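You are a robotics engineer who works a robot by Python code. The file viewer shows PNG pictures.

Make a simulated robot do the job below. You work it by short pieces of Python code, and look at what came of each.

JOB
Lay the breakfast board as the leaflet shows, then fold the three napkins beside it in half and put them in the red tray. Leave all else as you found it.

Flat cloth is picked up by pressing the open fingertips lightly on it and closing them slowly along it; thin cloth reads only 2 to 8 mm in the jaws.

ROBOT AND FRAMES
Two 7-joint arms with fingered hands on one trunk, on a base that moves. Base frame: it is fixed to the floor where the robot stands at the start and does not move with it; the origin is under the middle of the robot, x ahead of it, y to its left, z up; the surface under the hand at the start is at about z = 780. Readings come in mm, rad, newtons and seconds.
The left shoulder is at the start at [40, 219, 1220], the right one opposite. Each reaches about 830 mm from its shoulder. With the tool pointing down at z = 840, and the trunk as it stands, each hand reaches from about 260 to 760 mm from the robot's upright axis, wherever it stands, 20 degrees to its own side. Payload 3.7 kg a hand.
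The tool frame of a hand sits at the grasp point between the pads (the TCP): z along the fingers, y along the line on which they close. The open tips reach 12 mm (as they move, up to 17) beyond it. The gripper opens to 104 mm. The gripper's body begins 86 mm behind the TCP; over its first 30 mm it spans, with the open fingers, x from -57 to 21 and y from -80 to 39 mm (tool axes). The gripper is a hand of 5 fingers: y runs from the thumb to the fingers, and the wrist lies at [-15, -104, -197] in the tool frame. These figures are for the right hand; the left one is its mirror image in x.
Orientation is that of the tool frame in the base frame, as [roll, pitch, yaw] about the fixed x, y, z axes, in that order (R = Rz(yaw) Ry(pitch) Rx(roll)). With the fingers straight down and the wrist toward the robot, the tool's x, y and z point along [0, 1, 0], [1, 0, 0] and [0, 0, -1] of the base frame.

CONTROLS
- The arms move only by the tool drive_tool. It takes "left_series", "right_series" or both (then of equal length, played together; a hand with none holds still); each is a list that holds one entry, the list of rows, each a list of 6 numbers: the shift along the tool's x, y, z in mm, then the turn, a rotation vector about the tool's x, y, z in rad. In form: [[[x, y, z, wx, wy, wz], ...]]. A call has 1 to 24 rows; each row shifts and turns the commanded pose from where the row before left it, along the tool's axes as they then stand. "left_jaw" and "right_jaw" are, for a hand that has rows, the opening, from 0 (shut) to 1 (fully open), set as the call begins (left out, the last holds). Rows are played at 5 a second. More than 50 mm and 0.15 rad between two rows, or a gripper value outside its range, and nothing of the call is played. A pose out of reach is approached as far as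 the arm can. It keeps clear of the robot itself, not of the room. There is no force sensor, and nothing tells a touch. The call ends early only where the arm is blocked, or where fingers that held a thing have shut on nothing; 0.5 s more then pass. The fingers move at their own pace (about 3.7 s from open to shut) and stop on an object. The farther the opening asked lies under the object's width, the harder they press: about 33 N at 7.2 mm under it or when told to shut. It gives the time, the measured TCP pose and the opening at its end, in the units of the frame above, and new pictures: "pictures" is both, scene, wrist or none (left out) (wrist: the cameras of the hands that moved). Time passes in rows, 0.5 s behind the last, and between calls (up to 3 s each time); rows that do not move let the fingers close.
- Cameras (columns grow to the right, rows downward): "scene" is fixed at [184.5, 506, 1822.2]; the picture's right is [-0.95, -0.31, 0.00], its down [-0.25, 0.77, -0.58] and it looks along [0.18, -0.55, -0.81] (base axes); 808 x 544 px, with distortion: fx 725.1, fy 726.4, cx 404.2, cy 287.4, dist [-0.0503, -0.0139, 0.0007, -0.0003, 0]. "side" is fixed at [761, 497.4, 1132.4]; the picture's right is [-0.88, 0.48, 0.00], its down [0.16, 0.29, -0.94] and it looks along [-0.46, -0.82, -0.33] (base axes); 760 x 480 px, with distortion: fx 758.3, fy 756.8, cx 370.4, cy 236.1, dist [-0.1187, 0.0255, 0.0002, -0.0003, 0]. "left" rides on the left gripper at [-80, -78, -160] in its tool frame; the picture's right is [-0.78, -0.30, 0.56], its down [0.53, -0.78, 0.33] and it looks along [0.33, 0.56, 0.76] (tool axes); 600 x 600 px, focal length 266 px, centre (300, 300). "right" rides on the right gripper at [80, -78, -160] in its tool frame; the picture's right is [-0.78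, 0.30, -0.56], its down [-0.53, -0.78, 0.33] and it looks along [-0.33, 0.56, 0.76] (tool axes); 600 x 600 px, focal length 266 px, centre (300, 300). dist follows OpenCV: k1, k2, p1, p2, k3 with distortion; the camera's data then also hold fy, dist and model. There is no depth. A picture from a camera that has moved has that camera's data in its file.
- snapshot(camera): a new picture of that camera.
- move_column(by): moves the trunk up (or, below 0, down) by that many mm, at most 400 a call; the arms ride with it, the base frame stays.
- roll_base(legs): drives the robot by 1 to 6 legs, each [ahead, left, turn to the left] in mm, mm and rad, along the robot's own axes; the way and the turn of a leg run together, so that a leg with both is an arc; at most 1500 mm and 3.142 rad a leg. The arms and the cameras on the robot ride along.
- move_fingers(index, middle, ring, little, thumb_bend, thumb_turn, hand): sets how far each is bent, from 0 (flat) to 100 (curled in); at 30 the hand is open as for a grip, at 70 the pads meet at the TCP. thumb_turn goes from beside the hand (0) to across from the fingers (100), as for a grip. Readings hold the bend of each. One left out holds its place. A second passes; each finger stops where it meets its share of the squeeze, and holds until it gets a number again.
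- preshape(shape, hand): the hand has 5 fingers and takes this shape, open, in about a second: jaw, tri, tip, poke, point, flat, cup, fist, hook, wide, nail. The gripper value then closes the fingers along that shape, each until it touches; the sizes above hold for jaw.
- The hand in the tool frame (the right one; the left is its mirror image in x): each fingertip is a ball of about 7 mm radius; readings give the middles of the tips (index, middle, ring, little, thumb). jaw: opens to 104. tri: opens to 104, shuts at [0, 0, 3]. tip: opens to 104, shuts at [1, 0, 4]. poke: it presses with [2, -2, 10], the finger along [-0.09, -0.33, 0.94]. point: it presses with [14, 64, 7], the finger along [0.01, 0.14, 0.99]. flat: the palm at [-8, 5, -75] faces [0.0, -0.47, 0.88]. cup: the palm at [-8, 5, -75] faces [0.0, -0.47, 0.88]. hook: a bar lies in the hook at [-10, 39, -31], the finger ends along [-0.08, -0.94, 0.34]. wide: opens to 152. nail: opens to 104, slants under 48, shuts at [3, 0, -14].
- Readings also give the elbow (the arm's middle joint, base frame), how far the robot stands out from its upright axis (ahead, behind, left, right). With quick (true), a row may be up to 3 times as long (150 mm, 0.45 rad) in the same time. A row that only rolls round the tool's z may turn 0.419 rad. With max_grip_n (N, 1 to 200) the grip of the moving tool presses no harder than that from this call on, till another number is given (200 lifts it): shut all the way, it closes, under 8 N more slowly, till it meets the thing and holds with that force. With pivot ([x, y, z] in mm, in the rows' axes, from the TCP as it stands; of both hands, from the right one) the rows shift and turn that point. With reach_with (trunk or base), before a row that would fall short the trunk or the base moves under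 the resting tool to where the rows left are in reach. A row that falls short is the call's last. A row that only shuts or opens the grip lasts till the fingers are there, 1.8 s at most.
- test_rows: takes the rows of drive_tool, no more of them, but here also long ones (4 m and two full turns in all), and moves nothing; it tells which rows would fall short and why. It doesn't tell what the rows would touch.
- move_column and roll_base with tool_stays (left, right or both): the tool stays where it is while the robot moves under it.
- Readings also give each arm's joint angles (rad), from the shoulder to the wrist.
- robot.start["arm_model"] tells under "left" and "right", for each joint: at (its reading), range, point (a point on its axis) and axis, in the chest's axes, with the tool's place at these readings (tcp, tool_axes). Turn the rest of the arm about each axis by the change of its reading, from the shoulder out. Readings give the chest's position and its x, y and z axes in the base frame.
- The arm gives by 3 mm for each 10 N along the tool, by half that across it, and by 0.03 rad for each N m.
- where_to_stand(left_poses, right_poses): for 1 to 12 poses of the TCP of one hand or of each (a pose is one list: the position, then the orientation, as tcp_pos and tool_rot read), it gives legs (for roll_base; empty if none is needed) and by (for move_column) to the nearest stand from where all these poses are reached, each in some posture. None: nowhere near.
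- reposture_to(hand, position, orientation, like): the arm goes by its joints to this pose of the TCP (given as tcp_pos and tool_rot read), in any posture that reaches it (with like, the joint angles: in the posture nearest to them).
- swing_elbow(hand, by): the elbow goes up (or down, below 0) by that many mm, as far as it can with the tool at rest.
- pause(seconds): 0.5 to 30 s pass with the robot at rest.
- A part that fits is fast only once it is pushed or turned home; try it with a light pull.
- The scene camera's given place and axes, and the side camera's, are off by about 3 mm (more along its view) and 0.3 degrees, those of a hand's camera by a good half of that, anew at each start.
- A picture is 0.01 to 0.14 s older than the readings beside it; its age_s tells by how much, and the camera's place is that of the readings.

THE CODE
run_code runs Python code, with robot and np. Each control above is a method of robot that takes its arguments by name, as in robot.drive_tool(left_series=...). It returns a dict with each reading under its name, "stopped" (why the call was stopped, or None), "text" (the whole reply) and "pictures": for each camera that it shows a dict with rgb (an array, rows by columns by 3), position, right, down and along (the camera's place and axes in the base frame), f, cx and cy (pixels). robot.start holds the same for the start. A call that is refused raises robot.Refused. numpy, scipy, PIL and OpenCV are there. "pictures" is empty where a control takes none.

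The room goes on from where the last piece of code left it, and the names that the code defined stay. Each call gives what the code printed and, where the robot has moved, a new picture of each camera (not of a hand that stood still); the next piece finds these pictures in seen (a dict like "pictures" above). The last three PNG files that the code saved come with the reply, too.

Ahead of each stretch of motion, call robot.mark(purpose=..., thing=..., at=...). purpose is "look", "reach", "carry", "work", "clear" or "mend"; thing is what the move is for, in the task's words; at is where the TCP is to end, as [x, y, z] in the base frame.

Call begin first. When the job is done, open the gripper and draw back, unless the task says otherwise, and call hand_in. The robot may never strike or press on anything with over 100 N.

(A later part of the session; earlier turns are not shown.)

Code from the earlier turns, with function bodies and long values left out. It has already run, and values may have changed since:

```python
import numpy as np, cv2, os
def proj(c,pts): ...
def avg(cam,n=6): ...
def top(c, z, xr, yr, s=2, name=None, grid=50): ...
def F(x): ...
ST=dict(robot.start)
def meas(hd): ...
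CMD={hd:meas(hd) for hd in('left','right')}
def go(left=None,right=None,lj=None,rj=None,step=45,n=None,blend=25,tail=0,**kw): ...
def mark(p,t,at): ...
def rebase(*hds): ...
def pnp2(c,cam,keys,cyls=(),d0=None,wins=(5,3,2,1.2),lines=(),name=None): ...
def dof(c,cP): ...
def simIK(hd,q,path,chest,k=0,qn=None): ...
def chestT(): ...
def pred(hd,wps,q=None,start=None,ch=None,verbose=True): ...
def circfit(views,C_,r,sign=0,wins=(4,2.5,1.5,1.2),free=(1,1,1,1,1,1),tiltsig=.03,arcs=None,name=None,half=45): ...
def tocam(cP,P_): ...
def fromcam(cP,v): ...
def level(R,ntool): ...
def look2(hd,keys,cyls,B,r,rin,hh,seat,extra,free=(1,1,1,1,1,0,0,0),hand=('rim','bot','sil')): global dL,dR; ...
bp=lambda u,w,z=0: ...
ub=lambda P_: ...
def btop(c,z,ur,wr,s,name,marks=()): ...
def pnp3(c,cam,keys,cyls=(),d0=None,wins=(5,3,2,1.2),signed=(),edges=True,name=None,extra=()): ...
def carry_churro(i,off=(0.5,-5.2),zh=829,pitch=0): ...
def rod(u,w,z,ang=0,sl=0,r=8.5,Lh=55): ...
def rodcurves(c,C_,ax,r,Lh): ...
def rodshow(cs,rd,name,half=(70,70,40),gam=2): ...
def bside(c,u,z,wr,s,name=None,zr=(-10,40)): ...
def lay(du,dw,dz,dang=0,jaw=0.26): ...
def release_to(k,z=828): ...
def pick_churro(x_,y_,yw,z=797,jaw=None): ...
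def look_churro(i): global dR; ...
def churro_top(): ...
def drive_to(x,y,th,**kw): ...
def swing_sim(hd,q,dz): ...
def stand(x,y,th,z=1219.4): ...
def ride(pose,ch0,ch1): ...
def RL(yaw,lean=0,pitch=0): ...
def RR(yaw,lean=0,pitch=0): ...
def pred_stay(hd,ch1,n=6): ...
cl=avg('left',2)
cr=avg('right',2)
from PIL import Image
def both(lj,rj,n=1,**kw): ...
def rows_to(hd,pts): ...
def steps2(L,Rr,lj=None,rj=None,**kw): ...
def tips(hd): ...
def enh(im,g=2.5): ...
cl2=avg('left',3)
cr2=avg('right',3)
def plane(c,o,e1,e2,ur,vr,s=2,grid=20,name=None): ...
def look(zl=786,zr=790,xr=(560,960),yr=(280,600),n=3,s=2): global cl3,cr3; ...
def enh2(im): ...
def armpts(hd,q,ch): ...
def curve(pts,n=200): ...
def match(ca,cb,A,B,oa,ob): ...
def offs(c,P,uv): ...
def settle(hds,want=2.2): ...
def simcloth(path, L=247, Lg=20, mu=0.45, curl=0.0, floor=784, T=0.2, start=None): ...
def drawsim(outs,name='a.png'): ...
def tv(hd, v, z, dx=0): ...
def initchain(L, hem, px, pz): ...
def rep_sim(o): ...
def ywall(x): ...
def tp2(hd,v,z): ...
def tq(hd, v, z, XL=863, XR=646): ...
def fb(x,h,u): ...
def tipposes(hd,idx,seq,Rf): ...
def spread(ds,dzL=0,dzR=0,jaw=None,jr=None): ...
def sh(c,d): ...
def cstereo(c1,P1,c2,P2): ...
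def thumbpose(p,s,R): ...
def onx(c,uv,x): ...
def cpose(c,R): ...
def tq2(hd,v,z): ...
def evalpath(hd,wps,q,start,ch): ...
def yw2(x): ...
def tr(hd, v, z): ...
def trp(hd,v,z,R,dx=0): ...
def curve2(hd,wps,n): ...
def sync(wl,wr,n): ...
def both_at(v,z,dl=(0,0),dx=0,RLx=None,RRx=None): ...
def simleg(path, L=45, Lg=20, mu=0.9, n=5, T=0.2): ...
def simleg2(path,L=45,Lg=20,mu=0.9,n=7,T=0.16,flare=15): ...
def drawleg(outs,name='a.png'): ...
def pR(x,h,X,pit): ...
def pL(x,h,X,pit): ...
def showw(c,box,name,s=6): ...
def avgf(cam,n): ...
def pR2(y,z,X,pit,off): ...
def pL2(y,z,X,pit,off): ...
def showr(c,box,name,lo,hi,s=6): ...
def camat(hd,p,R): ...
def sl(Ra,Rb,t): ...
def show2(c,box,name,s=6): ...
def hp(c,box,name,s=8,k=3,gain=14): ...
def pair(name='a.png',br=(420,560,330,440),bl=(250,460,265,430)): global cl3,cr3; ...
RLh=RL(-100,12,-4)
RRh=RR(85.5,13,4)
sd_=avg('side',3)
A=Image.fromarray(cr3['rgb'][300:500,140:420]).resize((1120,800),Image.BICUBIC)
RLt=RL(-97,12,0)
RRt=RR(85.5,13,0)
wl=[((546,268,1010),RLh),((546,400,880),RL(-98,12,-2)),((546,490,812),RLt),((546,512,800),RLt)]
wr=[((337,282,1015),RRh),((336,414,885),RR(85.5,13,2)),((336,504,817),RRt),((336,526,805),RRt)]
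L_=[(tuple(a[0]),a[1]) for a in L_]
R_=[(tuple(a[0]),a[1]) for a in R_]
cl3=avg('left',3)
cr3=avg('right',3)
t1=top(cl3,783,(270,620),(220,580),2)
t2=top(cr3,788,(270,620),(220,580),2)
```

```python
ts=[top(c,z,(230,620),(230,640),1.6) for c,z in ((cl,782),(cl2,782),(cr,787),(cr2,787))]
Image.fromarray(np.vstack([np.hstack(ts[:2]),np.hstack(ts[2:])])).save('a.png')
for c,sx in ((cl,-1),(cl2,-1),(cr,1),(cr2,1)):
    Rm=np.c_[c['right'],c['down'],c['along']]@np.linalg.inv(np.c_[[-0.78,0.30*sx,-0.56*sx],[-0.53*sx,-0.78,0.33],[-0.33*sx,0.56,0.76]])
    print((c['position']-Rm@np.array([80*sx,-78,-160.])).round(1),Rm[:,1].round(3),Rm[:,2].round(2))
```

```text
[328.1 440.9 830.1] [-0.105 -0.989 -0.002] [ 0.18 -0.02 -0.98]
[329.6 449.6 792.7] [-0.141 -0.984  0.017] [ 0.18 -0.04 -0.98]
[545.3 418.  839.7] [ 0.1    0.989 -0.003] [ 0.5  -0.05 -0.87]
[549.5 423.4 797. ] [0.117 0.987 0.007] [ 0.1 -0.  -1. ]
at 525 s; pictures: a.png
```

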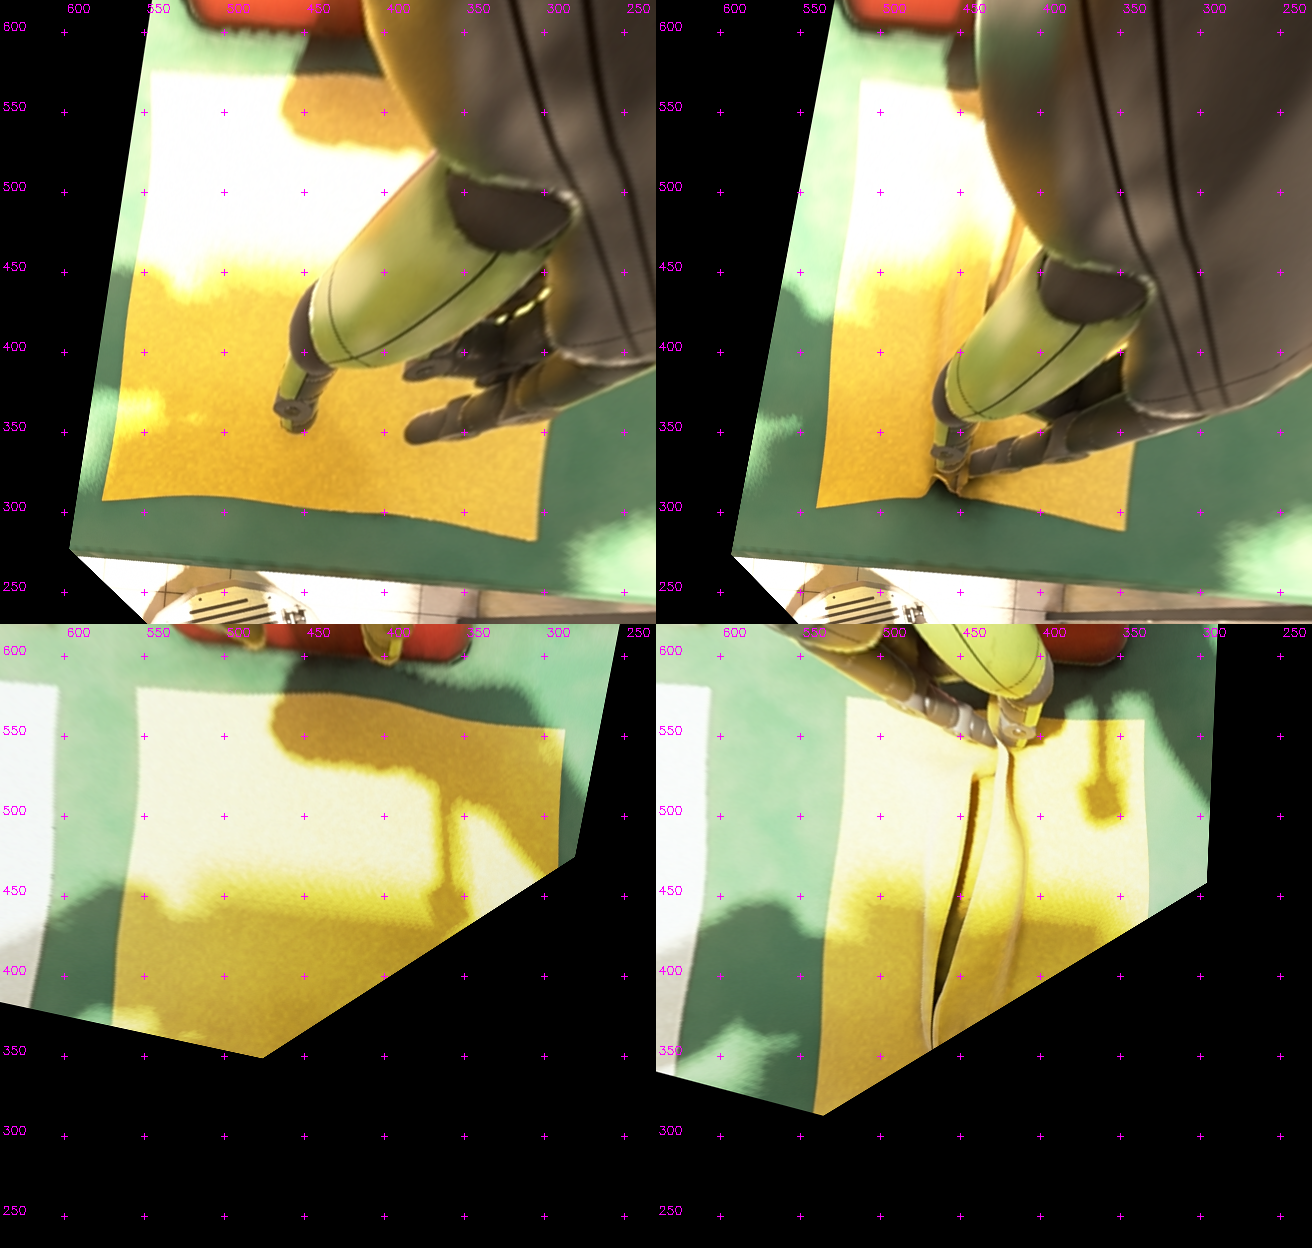

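```python
mark('mend','white napkin',(553,441,822))
RLm=RL(-90,20,0.5); RRm=RR(90,13,0.4)
Rl=CMD['left'][1]; Rr_=CMD['right'][1]
r=steps2([(546,512,799),(546,512,798),(546,512,799)],[(336,526,804),(336,526,803),(336,526,804)],lj=0.46,rj=0.46)
wl=[((546,512,826),sl(Rl,RLm,.15)),((553,441,826),RLm)]
wr=[((336,526,831),sl(Rr_,RRm,.15)),((362,455,831),RRm)]
r=go(left=wl,right=wr,n=8,blend=15); tips('left'); tips('right')
cl3=avg('left',4); cr3=avg('right',4)
t1=top(cl3,782,(290,620),(270,590),2.2); t2=top(cr3,787.5,(290,620),(270,590),2.2)
Image.fromarray(np.hstack([t1,t2])).save('b.png')
```

```text
left t 525.9 pos [546.  511.3 798.1] err [ 0.  -0.7 -0.9] [-0.001  0.004  0.004] w 46.3 q [1.044, 0.648, -1.436, 1.269, 1.759, -0.764, -1.241] stop None
right t 525.9 pos [337.  526.4 802.6] err [ 1.   0.4 -1.4] [-0.002 -0.002 -0.001] w 47.5 q [0.906, 0.255, -1.604, 1.782, 0.74, -0.855, -0.117] stop None
left t 528.7 pos [553.7 441.  824.6] err [ 0.7  0.  -1.4] [-0.005  0.004  0.002] w 47.3 q [1.121, 0.569, -1.541, 1.41, 1.342, -0.574, -0.707] stop None
right t 528.7 pos [362.4 455.  830.3] err [ 0.4  0.  -0.7] [-0.003 -0.    -0.002] w 48.2 q [1.049, 0.454, -1.611, 1.847, 1.052, -0.766, -0.384] stop None
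left tool [[0.9, 31.4, 4.2], [0.4, -31.8, 3.0]] base [[556.0, 409.6, 821.4], [555.0, 472.8, 821.5]]
right tool [[0.0, 31.0, 4.0], [0.4, -32.3, 3.4]] base [[363.4, 486.0, 826.5], [362.7, 422.7, 826.8]]
at 529 s; pictures: scene, right, left, side, b.png
```

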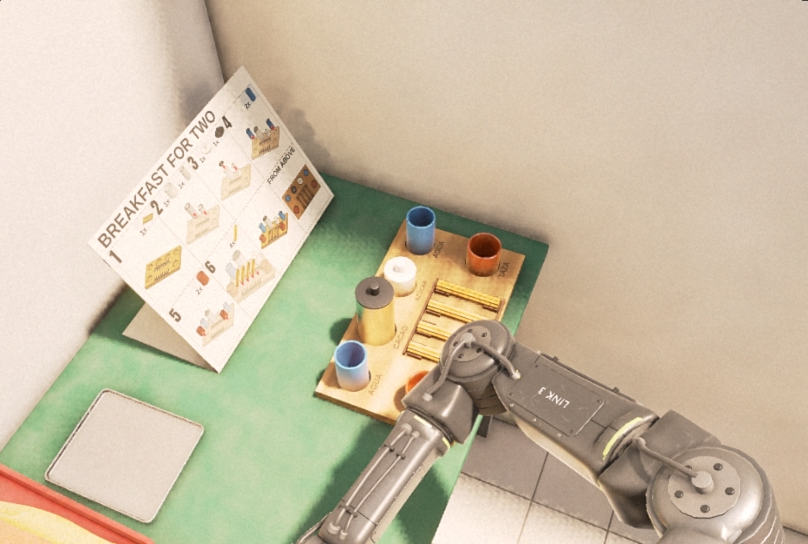

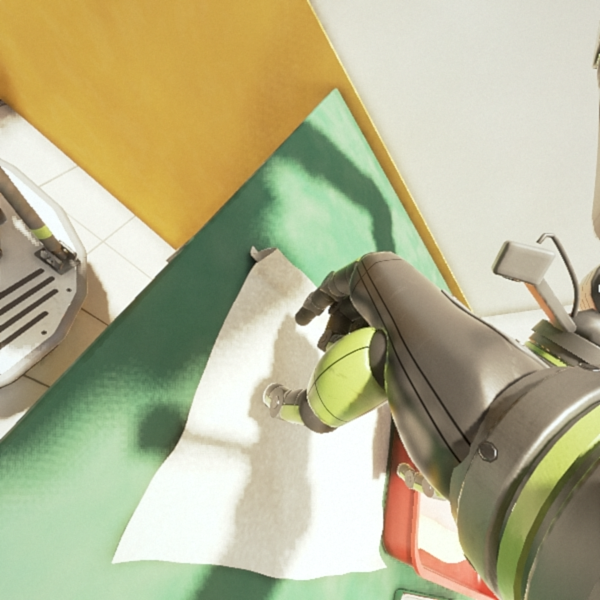

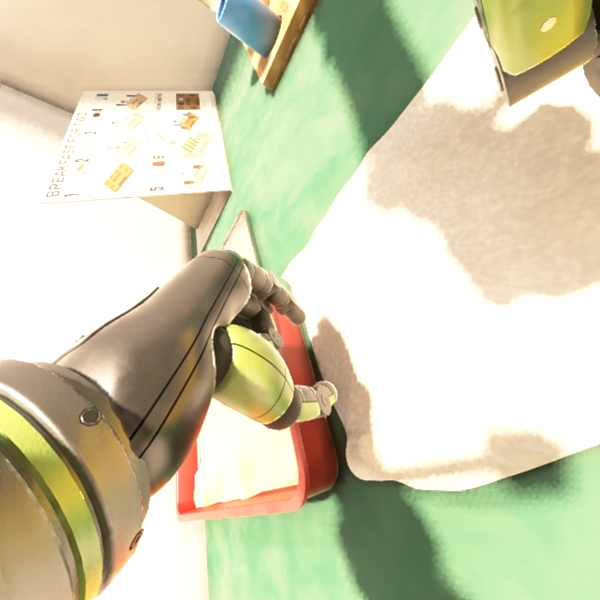

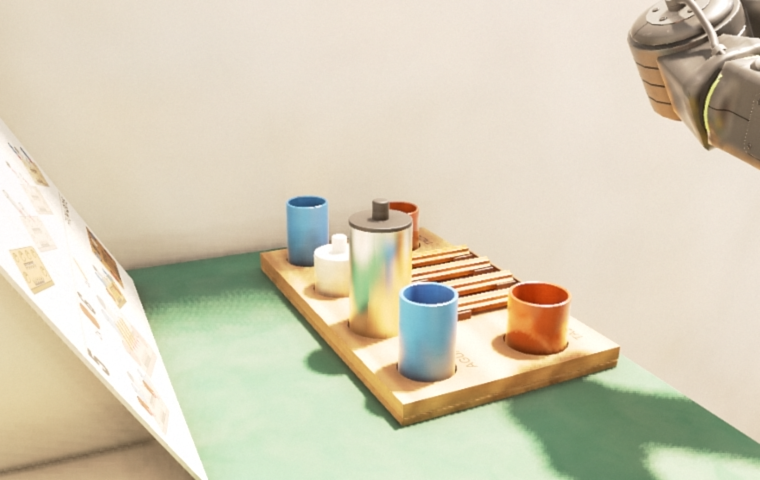

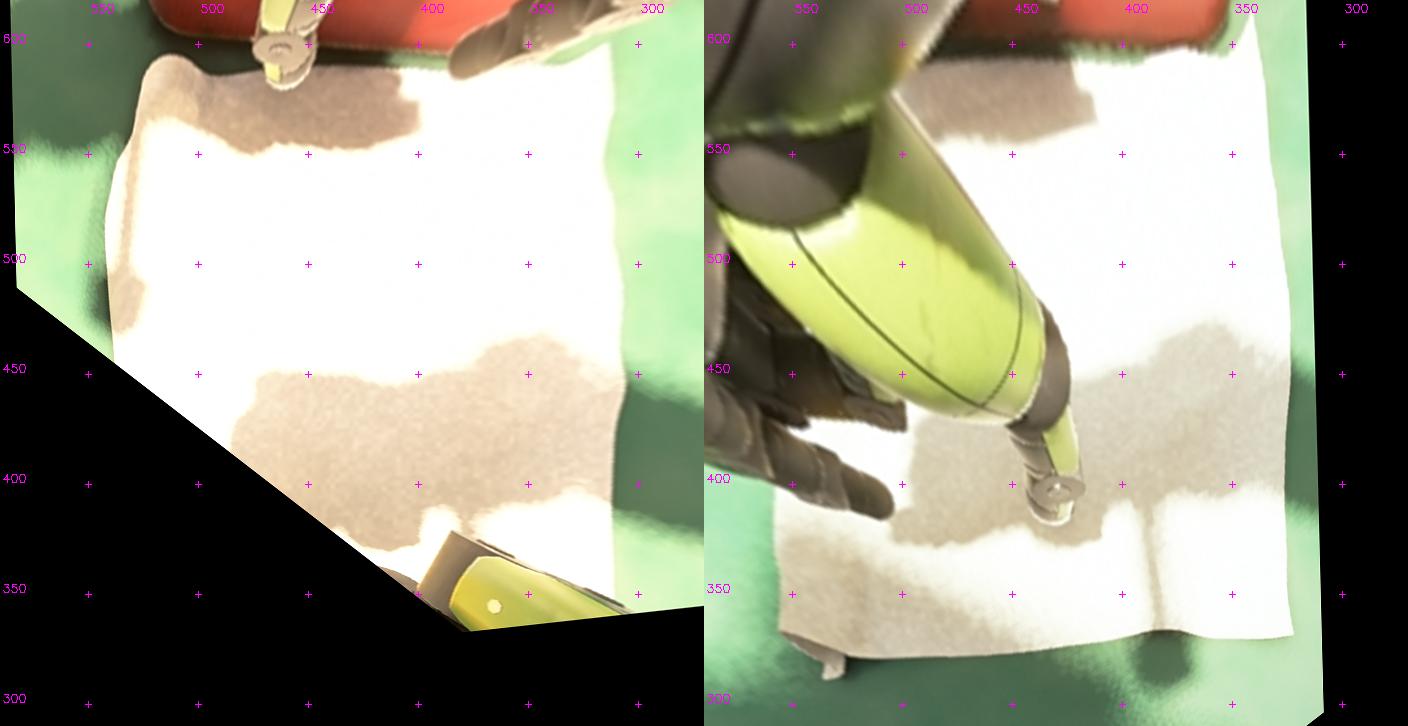

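```python
mark('mend','white napkin',(553,444,790))
r=steps2([(553,443,812),(552.5,444,800),(552.5,444,794.5),(552.5,444,791.5)],[(362,457,817),(362,458,805),(362,458,799.5),(362,458,796.3)]); tips('left'); tips('right')
```

```text
left t 529.7 pos [552.9 443.6 792. ] err [ 0.4 -0.4  0.5] [-0.005  0.002  0.004] w 47.7 q [1.061, 0.539, -1.541, 1.333, 1.361, -0.524, -0.782] stop None
right t 529.7 pos [362.4 458.6 796.8] err [0.4 0.6 0.5] [-0.002 -0.002 -0.001] w 48.1 q [0.991, 0.426, -1.635, 1.765, 1.021, -0.707, -0.424] stop None
left tool [[0.9, 31.4, 4.2], [1.1, -33.4, 2.9]] base [[555.3, 412.2, 788.8], [554.8, 477.0, 789.2]]
right tool [[0.0, 31.0, 4.0], [0.4, -32.3, 3.4]] base [[363.3, 489.6, 793.1], [362.7, 426.3, 793.2]]
at 530 s; pictures: scene, right, left, side
```

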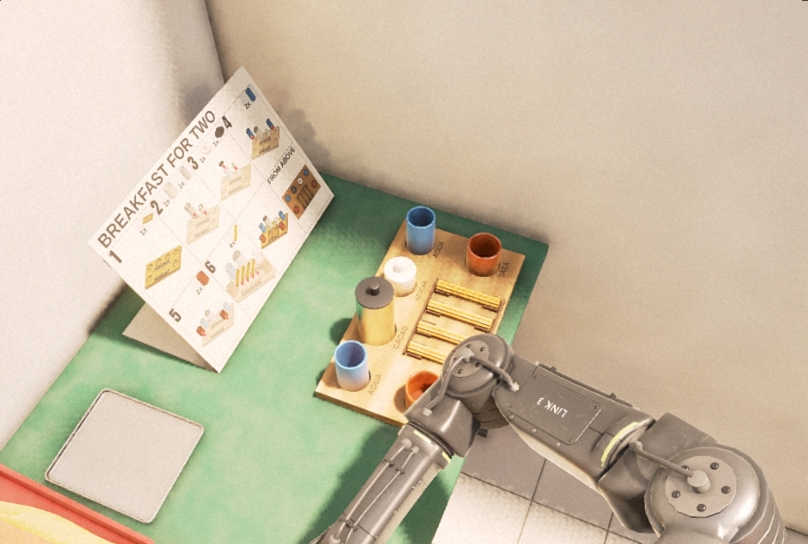

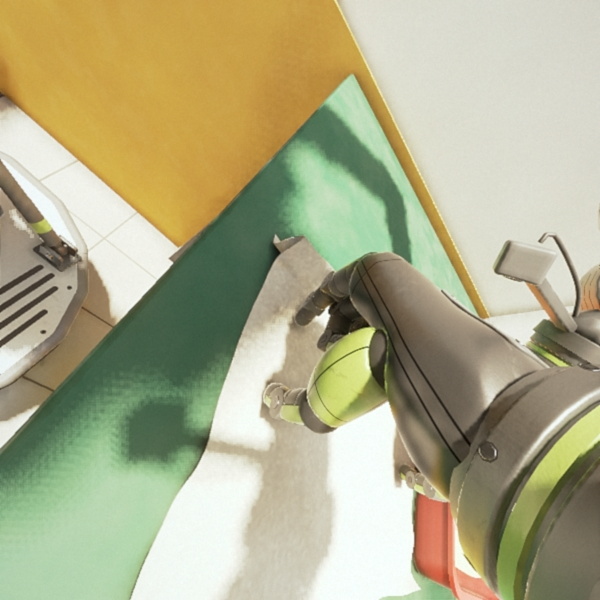

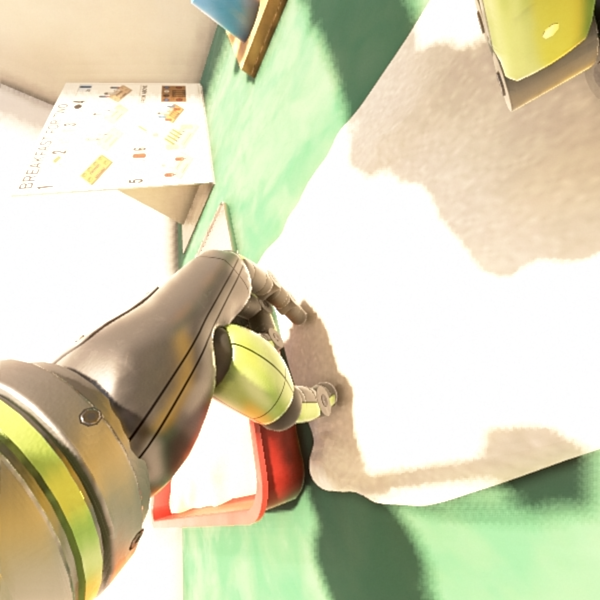

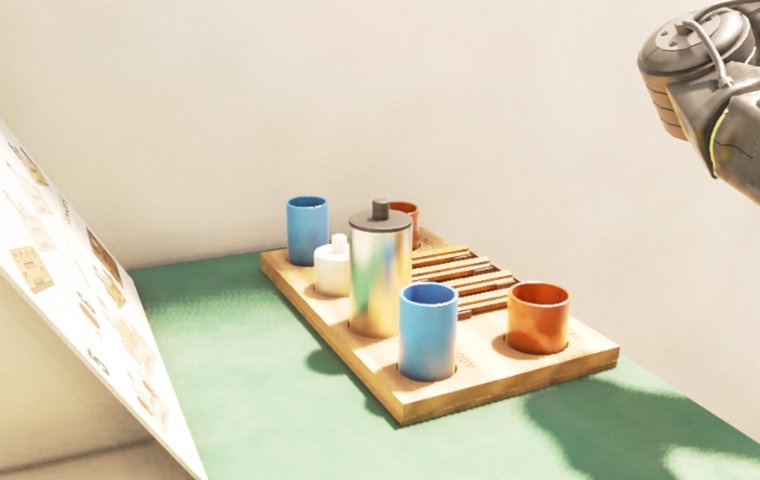

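```python
clA=avg('left',3); crA=avg('right',3)
r=steps2([(552.5,444,790.7)],[(362,458,795.3)])
r=steps2([(552.5,444,790.7)]*7,[(362,458,795.3)]*7,lj=0.14,rj=0.14,max_grip_n=6); tips('left'); tips('right')
cl3=avg('left',3); cr3=avg('right',3)
ts=[top(c,z,(290,620),(270,590),2.0) for c,z in ((clA,782),(cl3,782),(crA,787.5),(cr3,787.5))]
Image.fromarray(np.vstack([np.hstack(ts[:2]),np.hstack(ts[2:])])).save('b.png')
```

```text
left t 530.3 pos [552.8 443.7 791.9] err [ 0.3 -0.3  1.2] [-0.005  0.     0.003] w 47.8 q [1.061, 0.539, -1.541, 1.332, 1.361, -0.524, -0.782] stop None
right t 530.3 pos [362.5 458.9 797. ] err [0.5 0.9 1.7] [-0.001 -0.002 -0.002] w 47.5 q [0.991, 0.426, -1.634, 1.763, 1.023, -0.705, -0.426] stop None
left t 532.2 pos [553.  443.2 792.7] err [ 0.5 -0.8  2. ] [-0.007  0.002  0.002] w 11.7 q [1.061, 0.539, -1.539, 1.333, 1.367, -0.524, -0.787] stop stopped in row 1 (left hand): the held thing left the tool; the commanded pose is now the measured one
right t 532.2 pos [361.7 458.2 797.8] err [-0.3  0.2  2.5] [-0.003 -0.    -0.002] w 11.6 q [0.993, 0.428, -1.634, 1.766, 1.023, -0.709, -0.422] stop stopped in row 1 (left hand): the held thing left the tool; the commanded pose is now the measured one
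time: 532.2
left_tcp_pos: [553.0, 443.2, 792.7]
left_tool_rot: [3.125, -0.347, 0.008]
left_width: 11.7
left_shape: tip
left_bend: [62.0, 93.0, 95.0, 96.0, 66.0, 100.0]
left_fingertips: [[-0.3, 15.1, 4.0], [8.8, -4.5, -46.4], [24.4, -7.2, -55.7], [35.9, -8.6, -61.7], [0.8, -14.8, 2.1]]
left_joint angles: [1.061, 0.539, -1.539, 1.333, 1.367, -0.524, -0.787]
left_elbow: [336.9, 775.2, 1082.9]
right_tcp_pos: [361.7, 458.2, 797.8]
right_tool_rot: [3.137, 0.227, 3.139]
right_width: 11.6
right_shape: tip
right_bend: [63.0, 93.0, 95.0, 96.0, 66.0, 100.0]
right_fingertips: [[0.0, 14.6, 4.7], [-8.7, -3.3, -48.3], [-25.7, -6.7, -55.6], [-35.7, -8.2, -61.8], [-0.9, -15.2, 4.0]]
right_joint angles: [0.993, 0.428, -1.634, 1.766, 1.023, -0.709, -0.422]
right_elbow: [220.9, 88.0, 1056.9]
left joints allow a turn about the tool's z of: [2.269, -1.396]
right joints allow a turn about the tool's z of: [2.269, -3.142]
trunk travel left (down, up): [-457.0, 15.0]
robot x, y, heading: [-5.7, 463.6, -0.172]
stands out: [600.0, 300.0, 440.0, 400.0]
chest position: [-4.1, 463.5, 1219.4]
chest axes: [[0.9858, -0.1679, -0.0019], [0.1679, 0.9858, -0.0002], [0.0019, -0.0002, 1.0]]
stopped in row 1 (left hand): the held thing left the tool; the commanded pose is now the measured one
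left tool [[-0.3, 15.1, 4.0], [0.8, -14.8, 2.1]] base [[554.1, 428.0, 789.1], [554.4, 458.0, 790.8]]
right tool [[0.0, 14.6, 4.7], [-0.9, -15.2, 4.0]] base [[362.8, 472.8, 793.3], [363.5, 443.0, 794.0]]
at 532 s; pictures: scene, right, left, side, b.png
```

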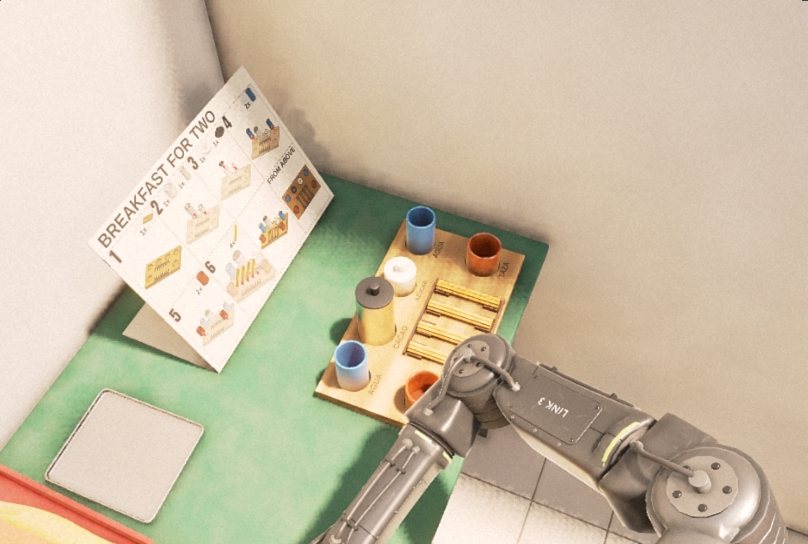

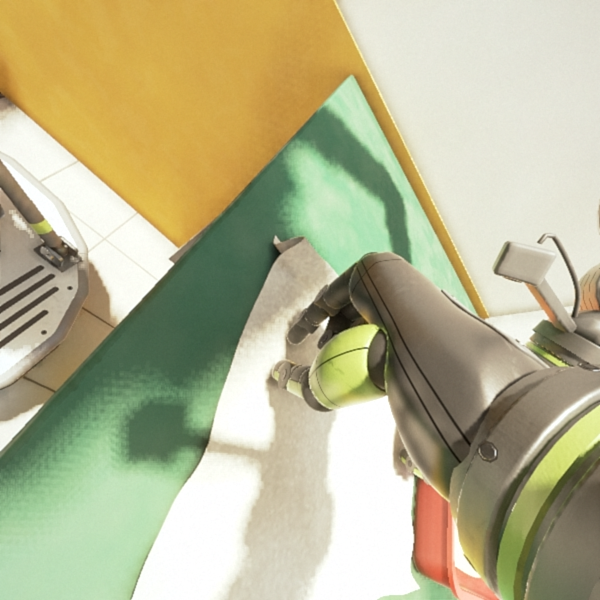

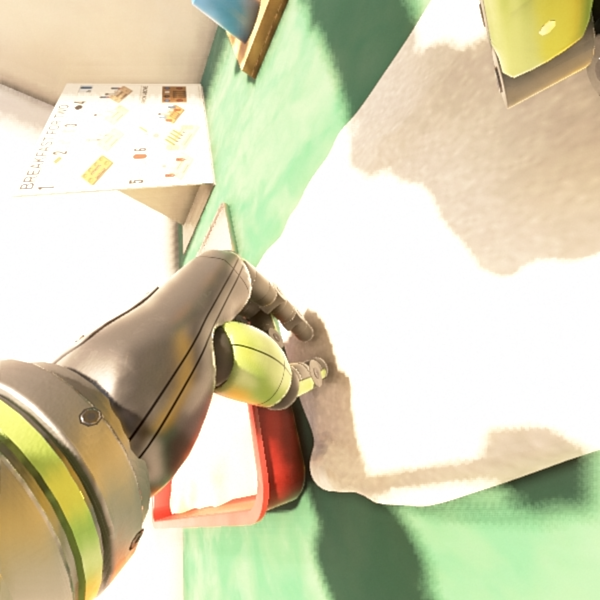

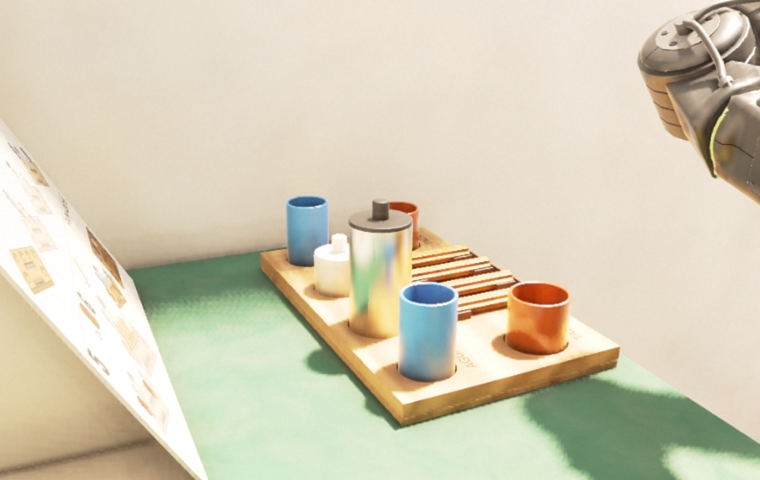

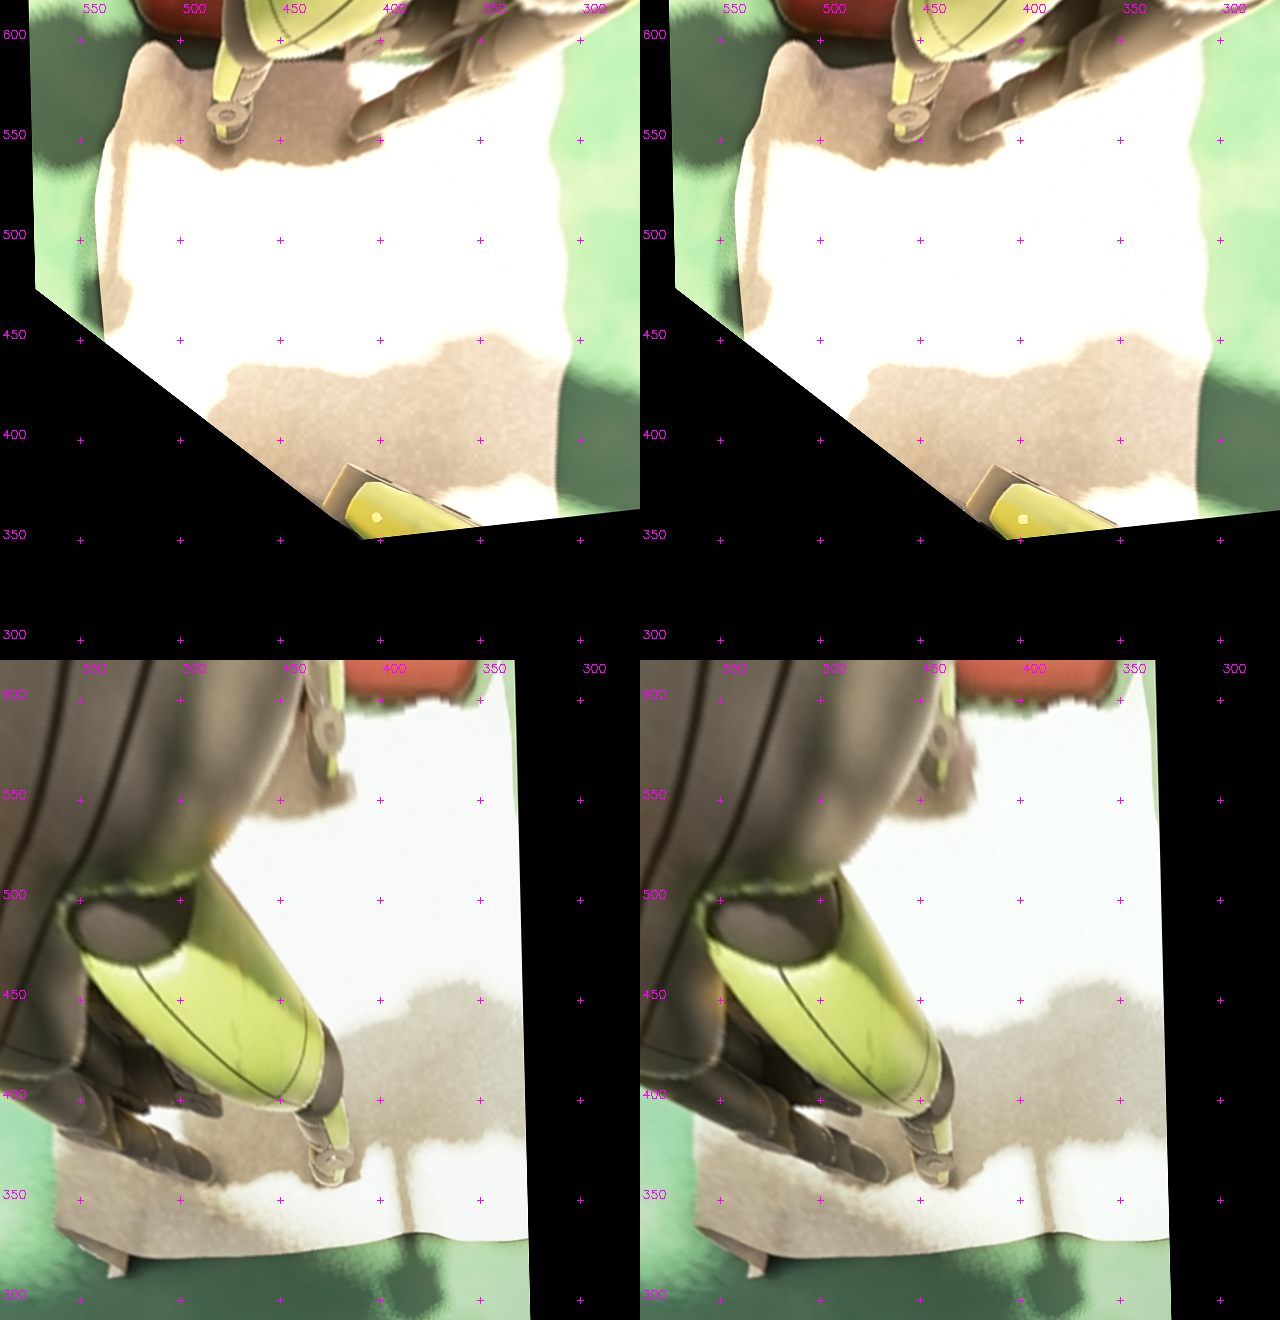

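```python
print(meas('left'), meas('right'))
```

```text
(array([553. , 443.2, 792.7]), array([[ 0.94036709,  0.00235645,  0.34015319],
       [ 0.0075231 , -0.99987549, -0.01387114],
       [ 0.34007815,  0.01560297, -0.94026773]])) (array([361.7, 458.2, 797.8]), array([[-0.97434267,  0.00155903,  0.22506428],
       [ 0.00252614,  0.99998877,  0.00400914],
       [-0.2250555 ,  0.00447482, -0.97433567]]))
at 532 s; pictures: none, as the robot has not moved
```

```python
rebase()
look(782,787,xr=(290,630),yr=(280,600))
s=robot.snapshot(camera='scene'); 
cs=avg('scene',3); Image.fromarray(cs['rgb']).resize((1616,1088),Image.LANCZOS).save('a.png')
cd=avg('side',3); Image.fromarray(cd['rgb']).resize((1520,960),Image.LANCZOS).save('c.png')
print(tips('left')); print(tips('right'))
print(ST.keys())
```

```text
left tool [[-0.3, 15.1, 4.0], [0.8, -14.8, 2.1]] base [[554.1, 428.0, 789.1], [554.4, 458.0, 790.8]]
[[554.11408509 428.04413862 789.07251047]
 [545.4815183  448.40926384 839.25089691]
 [556.98145773 451.35528957 853.25847791]
 [565.75146103 452.92485771 862.78913884]
 [554.43173985 457.97504633 790.76657636]]
right tool [[0.0, 14.6, 4.7], [-0.9, -15.2, 4.0]] base [[362.8, 472.8, 793.3], [363.5, 443.0, 794.0]]
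[[362.78056393 472.81867903 793.28595469]
 [359.30103171 454.68441829 846.80362881]
 [374.21658717 451.21224539 857.72700836]
 [382.56227679 449.66214419 866.01173231]
 [363.45346829 443.01393368 794.03719005]]
dict_keys(['stopped', 'text', 'time', 'left_tcp_pos', 'left_tool_rot', 'left_width', 'left_shape', 'left_bend', 'left_fingertips', 'left_joint angles', 'left_elbow', 'right_tcp_pos', 'right_tool_rot', 'right_width', 'right_shape', 'right_bend', 'right_fingertips', 'right_joint angles', 'right_elbow', 'trunk travel left (down, up)', 'robot x, y, heading', 'stands out', 'chest position', 'chest axes', 'pictures', 'arm_model', "left joints allow a turn about the tool's z of", "right joints allow a turn about the tool's z of", 'stopped in row 3 (left hand)', 'stopped in row 1 (left hand)'])
at 532 s; pictures: b.png, a.png, c.png
```

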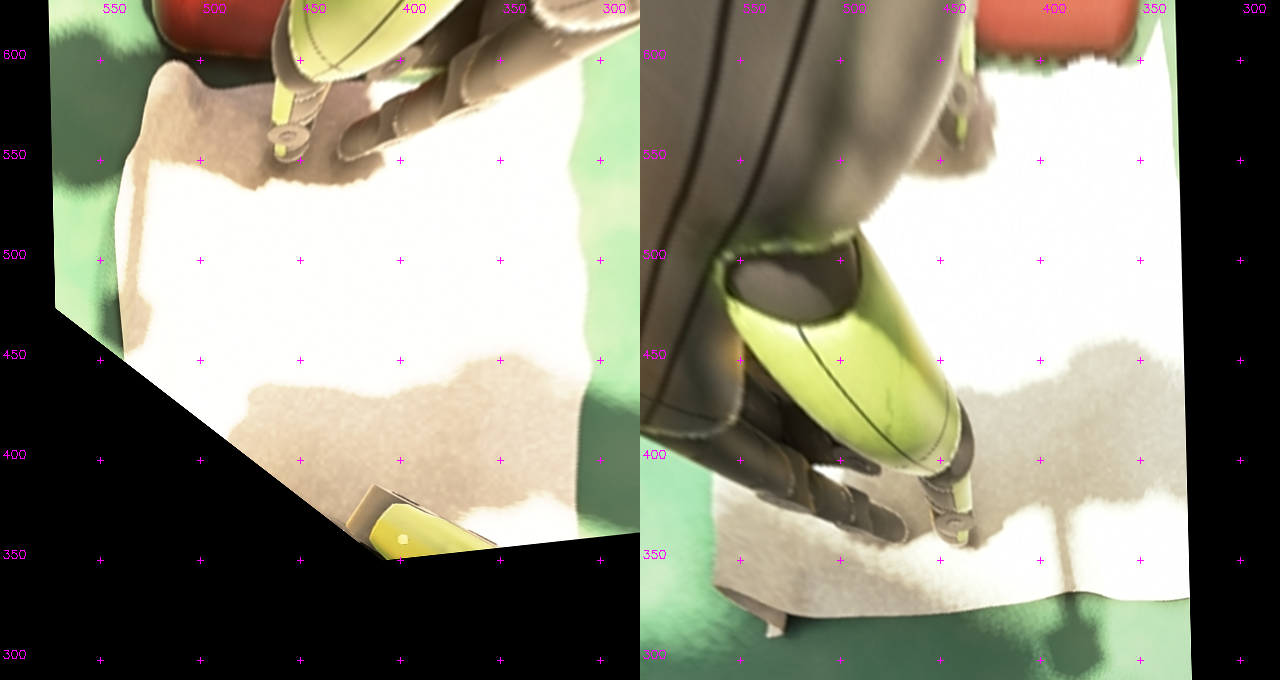

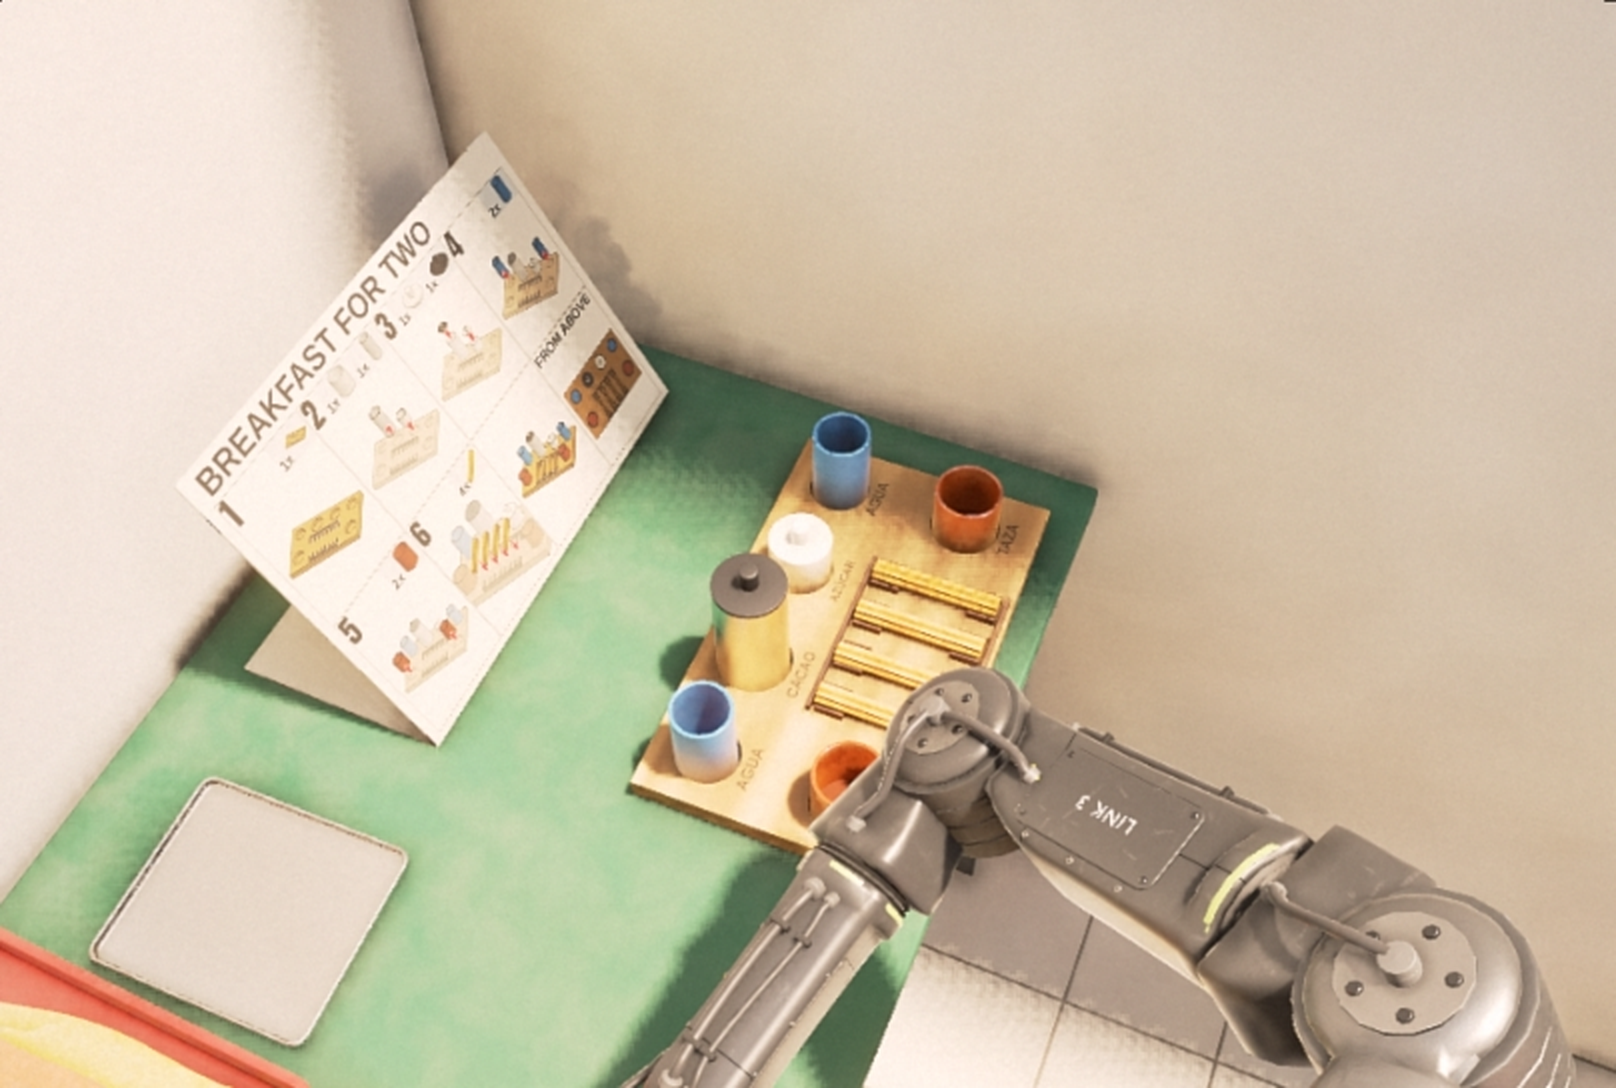

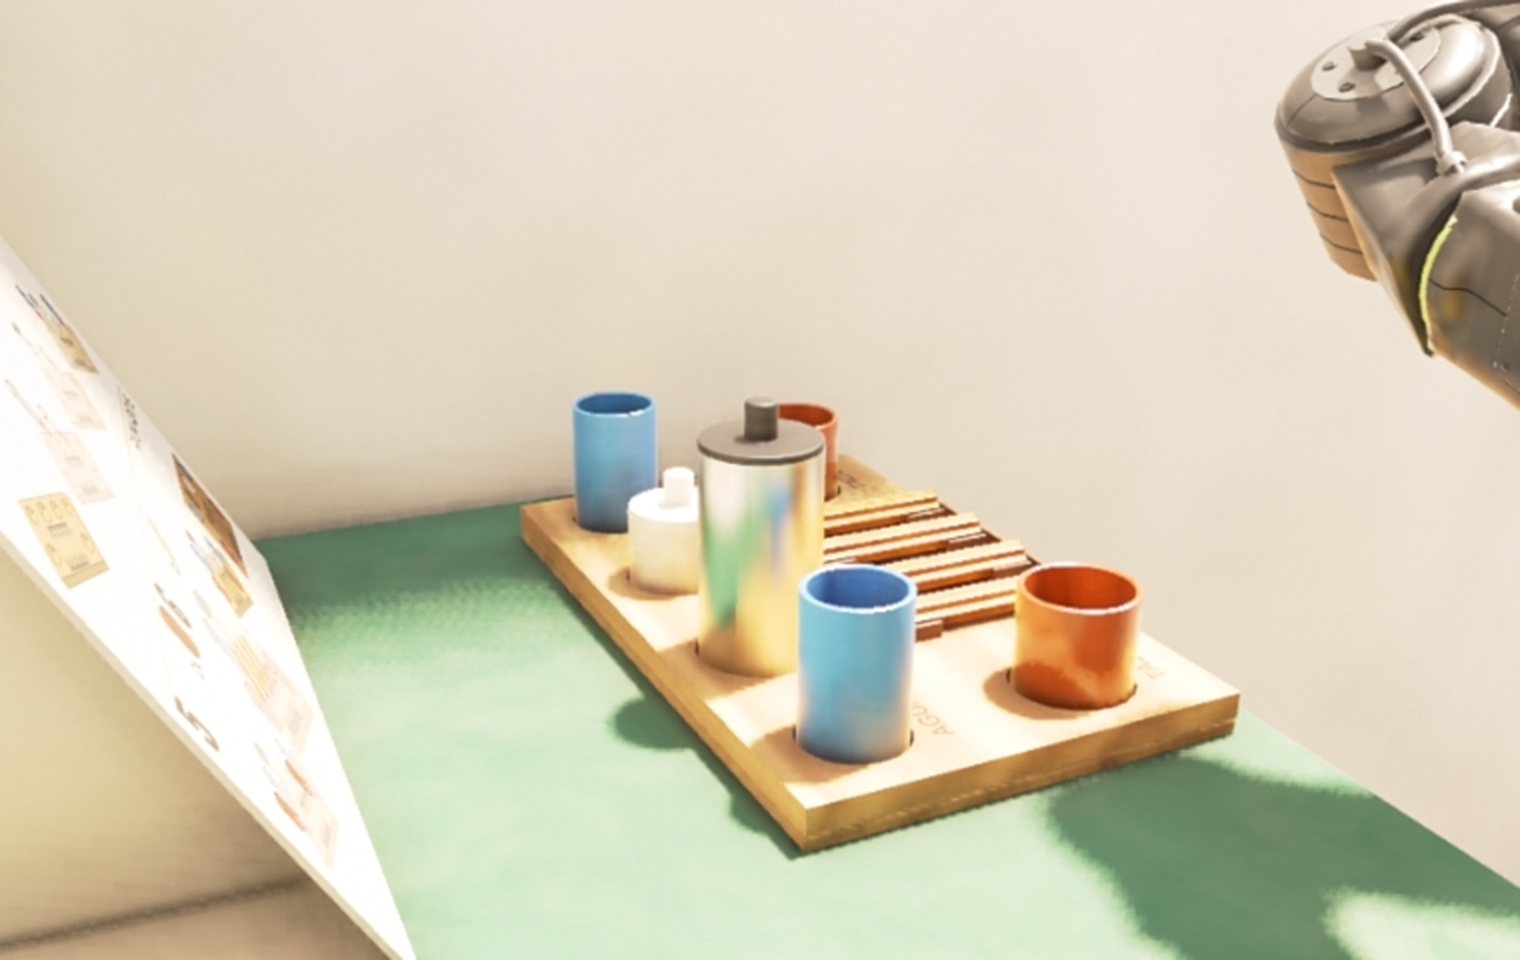

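```python
mark('mend','white napkin',(553,443,791))
pl=np.array([553,443.5,801.]); pr=np.array([362,458,806.])
r=steps2([(tuple(pl),RLm)]*1,[(tuple(pr),RRm)]*1)
r=steps2([(tuple(pl),RLm)]*8,[(tuple(pr),RRm)]*8,lj=0.62,rj=0.62,max_grip_n=20)
print(ST['left_width'],ST['right_width'])
tips('left'); tips('right')
```

```text
left t 533.0 pos [553.4 445.6 799.4] err [ 0.4  2.1 -1.6] [ 0.004 -0.004  0.002] w 12.9 q [1.075, 0.552, -1.543, 1.36, 1.339, -0.539, -0.754] stop None
right t 533.0 pos [362.3 458.  804.3] err [ 0.3  0.  -1.7] [-0.004 -0.    -0.002] w 13.3 q [1.004, 0.433, -1.628, 1.784, 1.026, -0.724, -0.414] stop None
left t 535.4 pos [553.5 445.4 799.3] err [ 0.5  1.9 -1.7] [ 0.004 -0.004  0.002] w 68.1 q [1.075, 0.552, -1.543, 1.36, 1.339, -0.539, -0.754] stop None
right t 535.4 pos [362.6 457.9 804.3] err [ 0.6 -0.1 -1.7] [-0.004 -0.    -0.002] w 64.6 q [1.004, 0.433, -1.628, 1.784, 1.026, -0.723, -0.414] stop None
68.1 64.6
left tool [[0.5, 38.9, 4.3], [0.0, -39.6, 2.5]] base [[555.5, 406.5, 795.6], [554.3, 485.0, 796.8]]
right tool [[1.0, 39.2, 4.0], [-0.8, -40.5, 2.3]] base [[362.6, 497.1, 800.3], [363.8, 417.4, 802.1]]
at 535 s; pictures: scene, right, left, side
```

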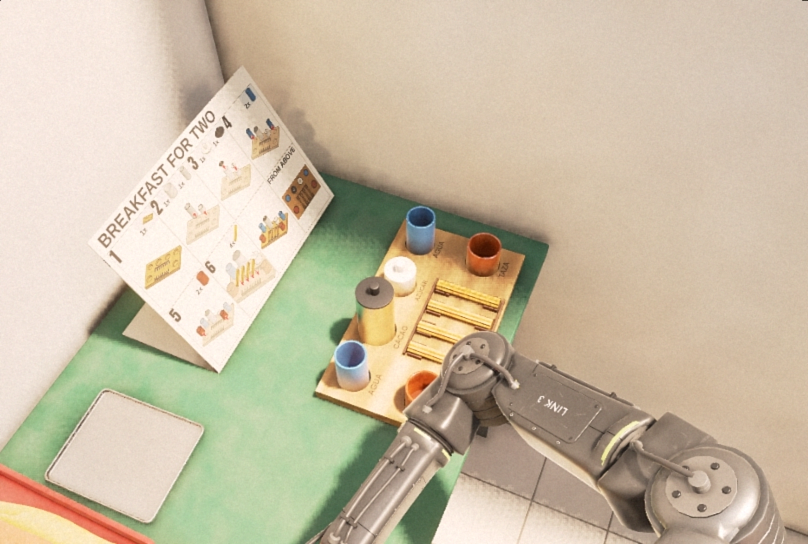

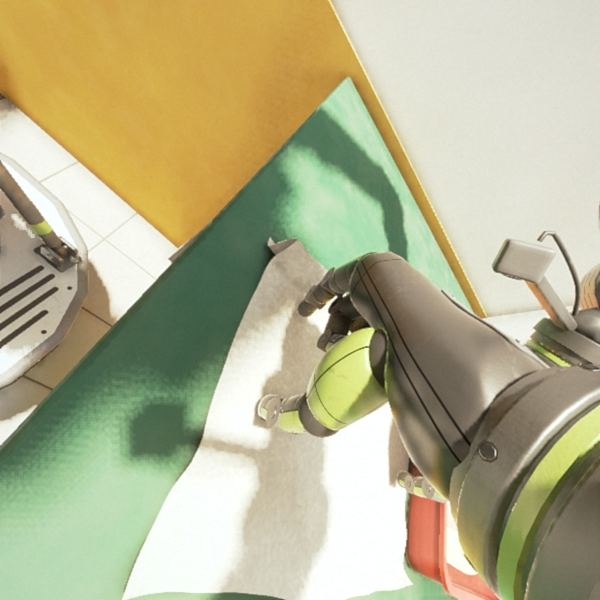

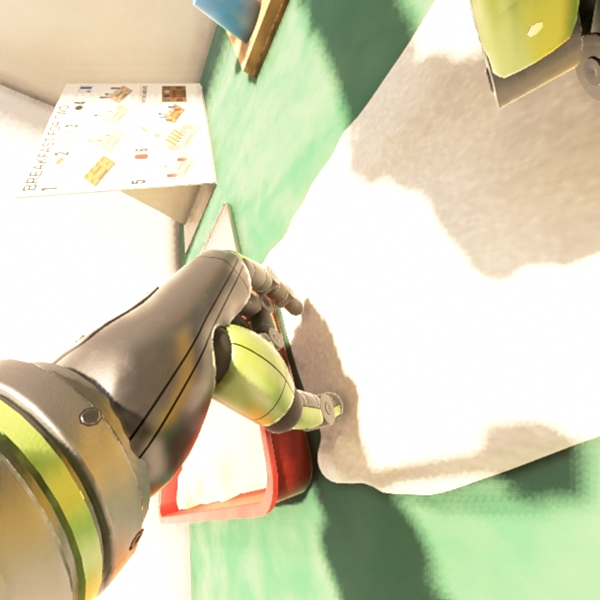

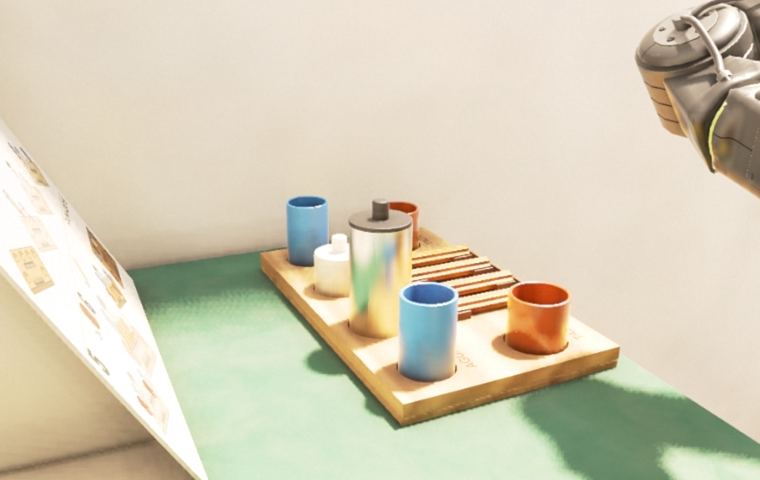

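```python
r=steps2([(553,442.5,795),(553,442.5,790.3)],[(362,458,800),(362,458,795.2)])
tips('left'); tips('right')
look(782,787,xr=(290,630),yr=(280,600))
cl_before,cr_before=cl3,cr3
```

```text
left t 536.3 pos [552.6 443.  792.2] err [-0.4  0.5  1.9] [-0.001 -0.005  0.002] w 65.3 q [1.059, 0.538, -1.539, 1.333, 1.347, -0.524, -0.775] stop None
right t 536.3 pos [362.6 458.5 796.8] err [0.6 0.5 1.6] [ 0.003 -0.005 -0.002] w 63.7 q [0.988, 0.428, -1.632, 1.761, 1.025, -0.7, -0.431] stop None
left tool [[-0.2, 38.2, 3.7], [1.3, -39.1, 2.9]] base [[553.8, 404.8, 789.0], [554.7, 482.1, 789.5]]
right tool [[0.2, 38.4, 3.6], [-0.8, -40.4, 3.3]] base [[363.3, 496.9, 793.6], [364.1, 418.1, 793.4]]
at 537 s; pictures: scene, right, left, side, b.png
```

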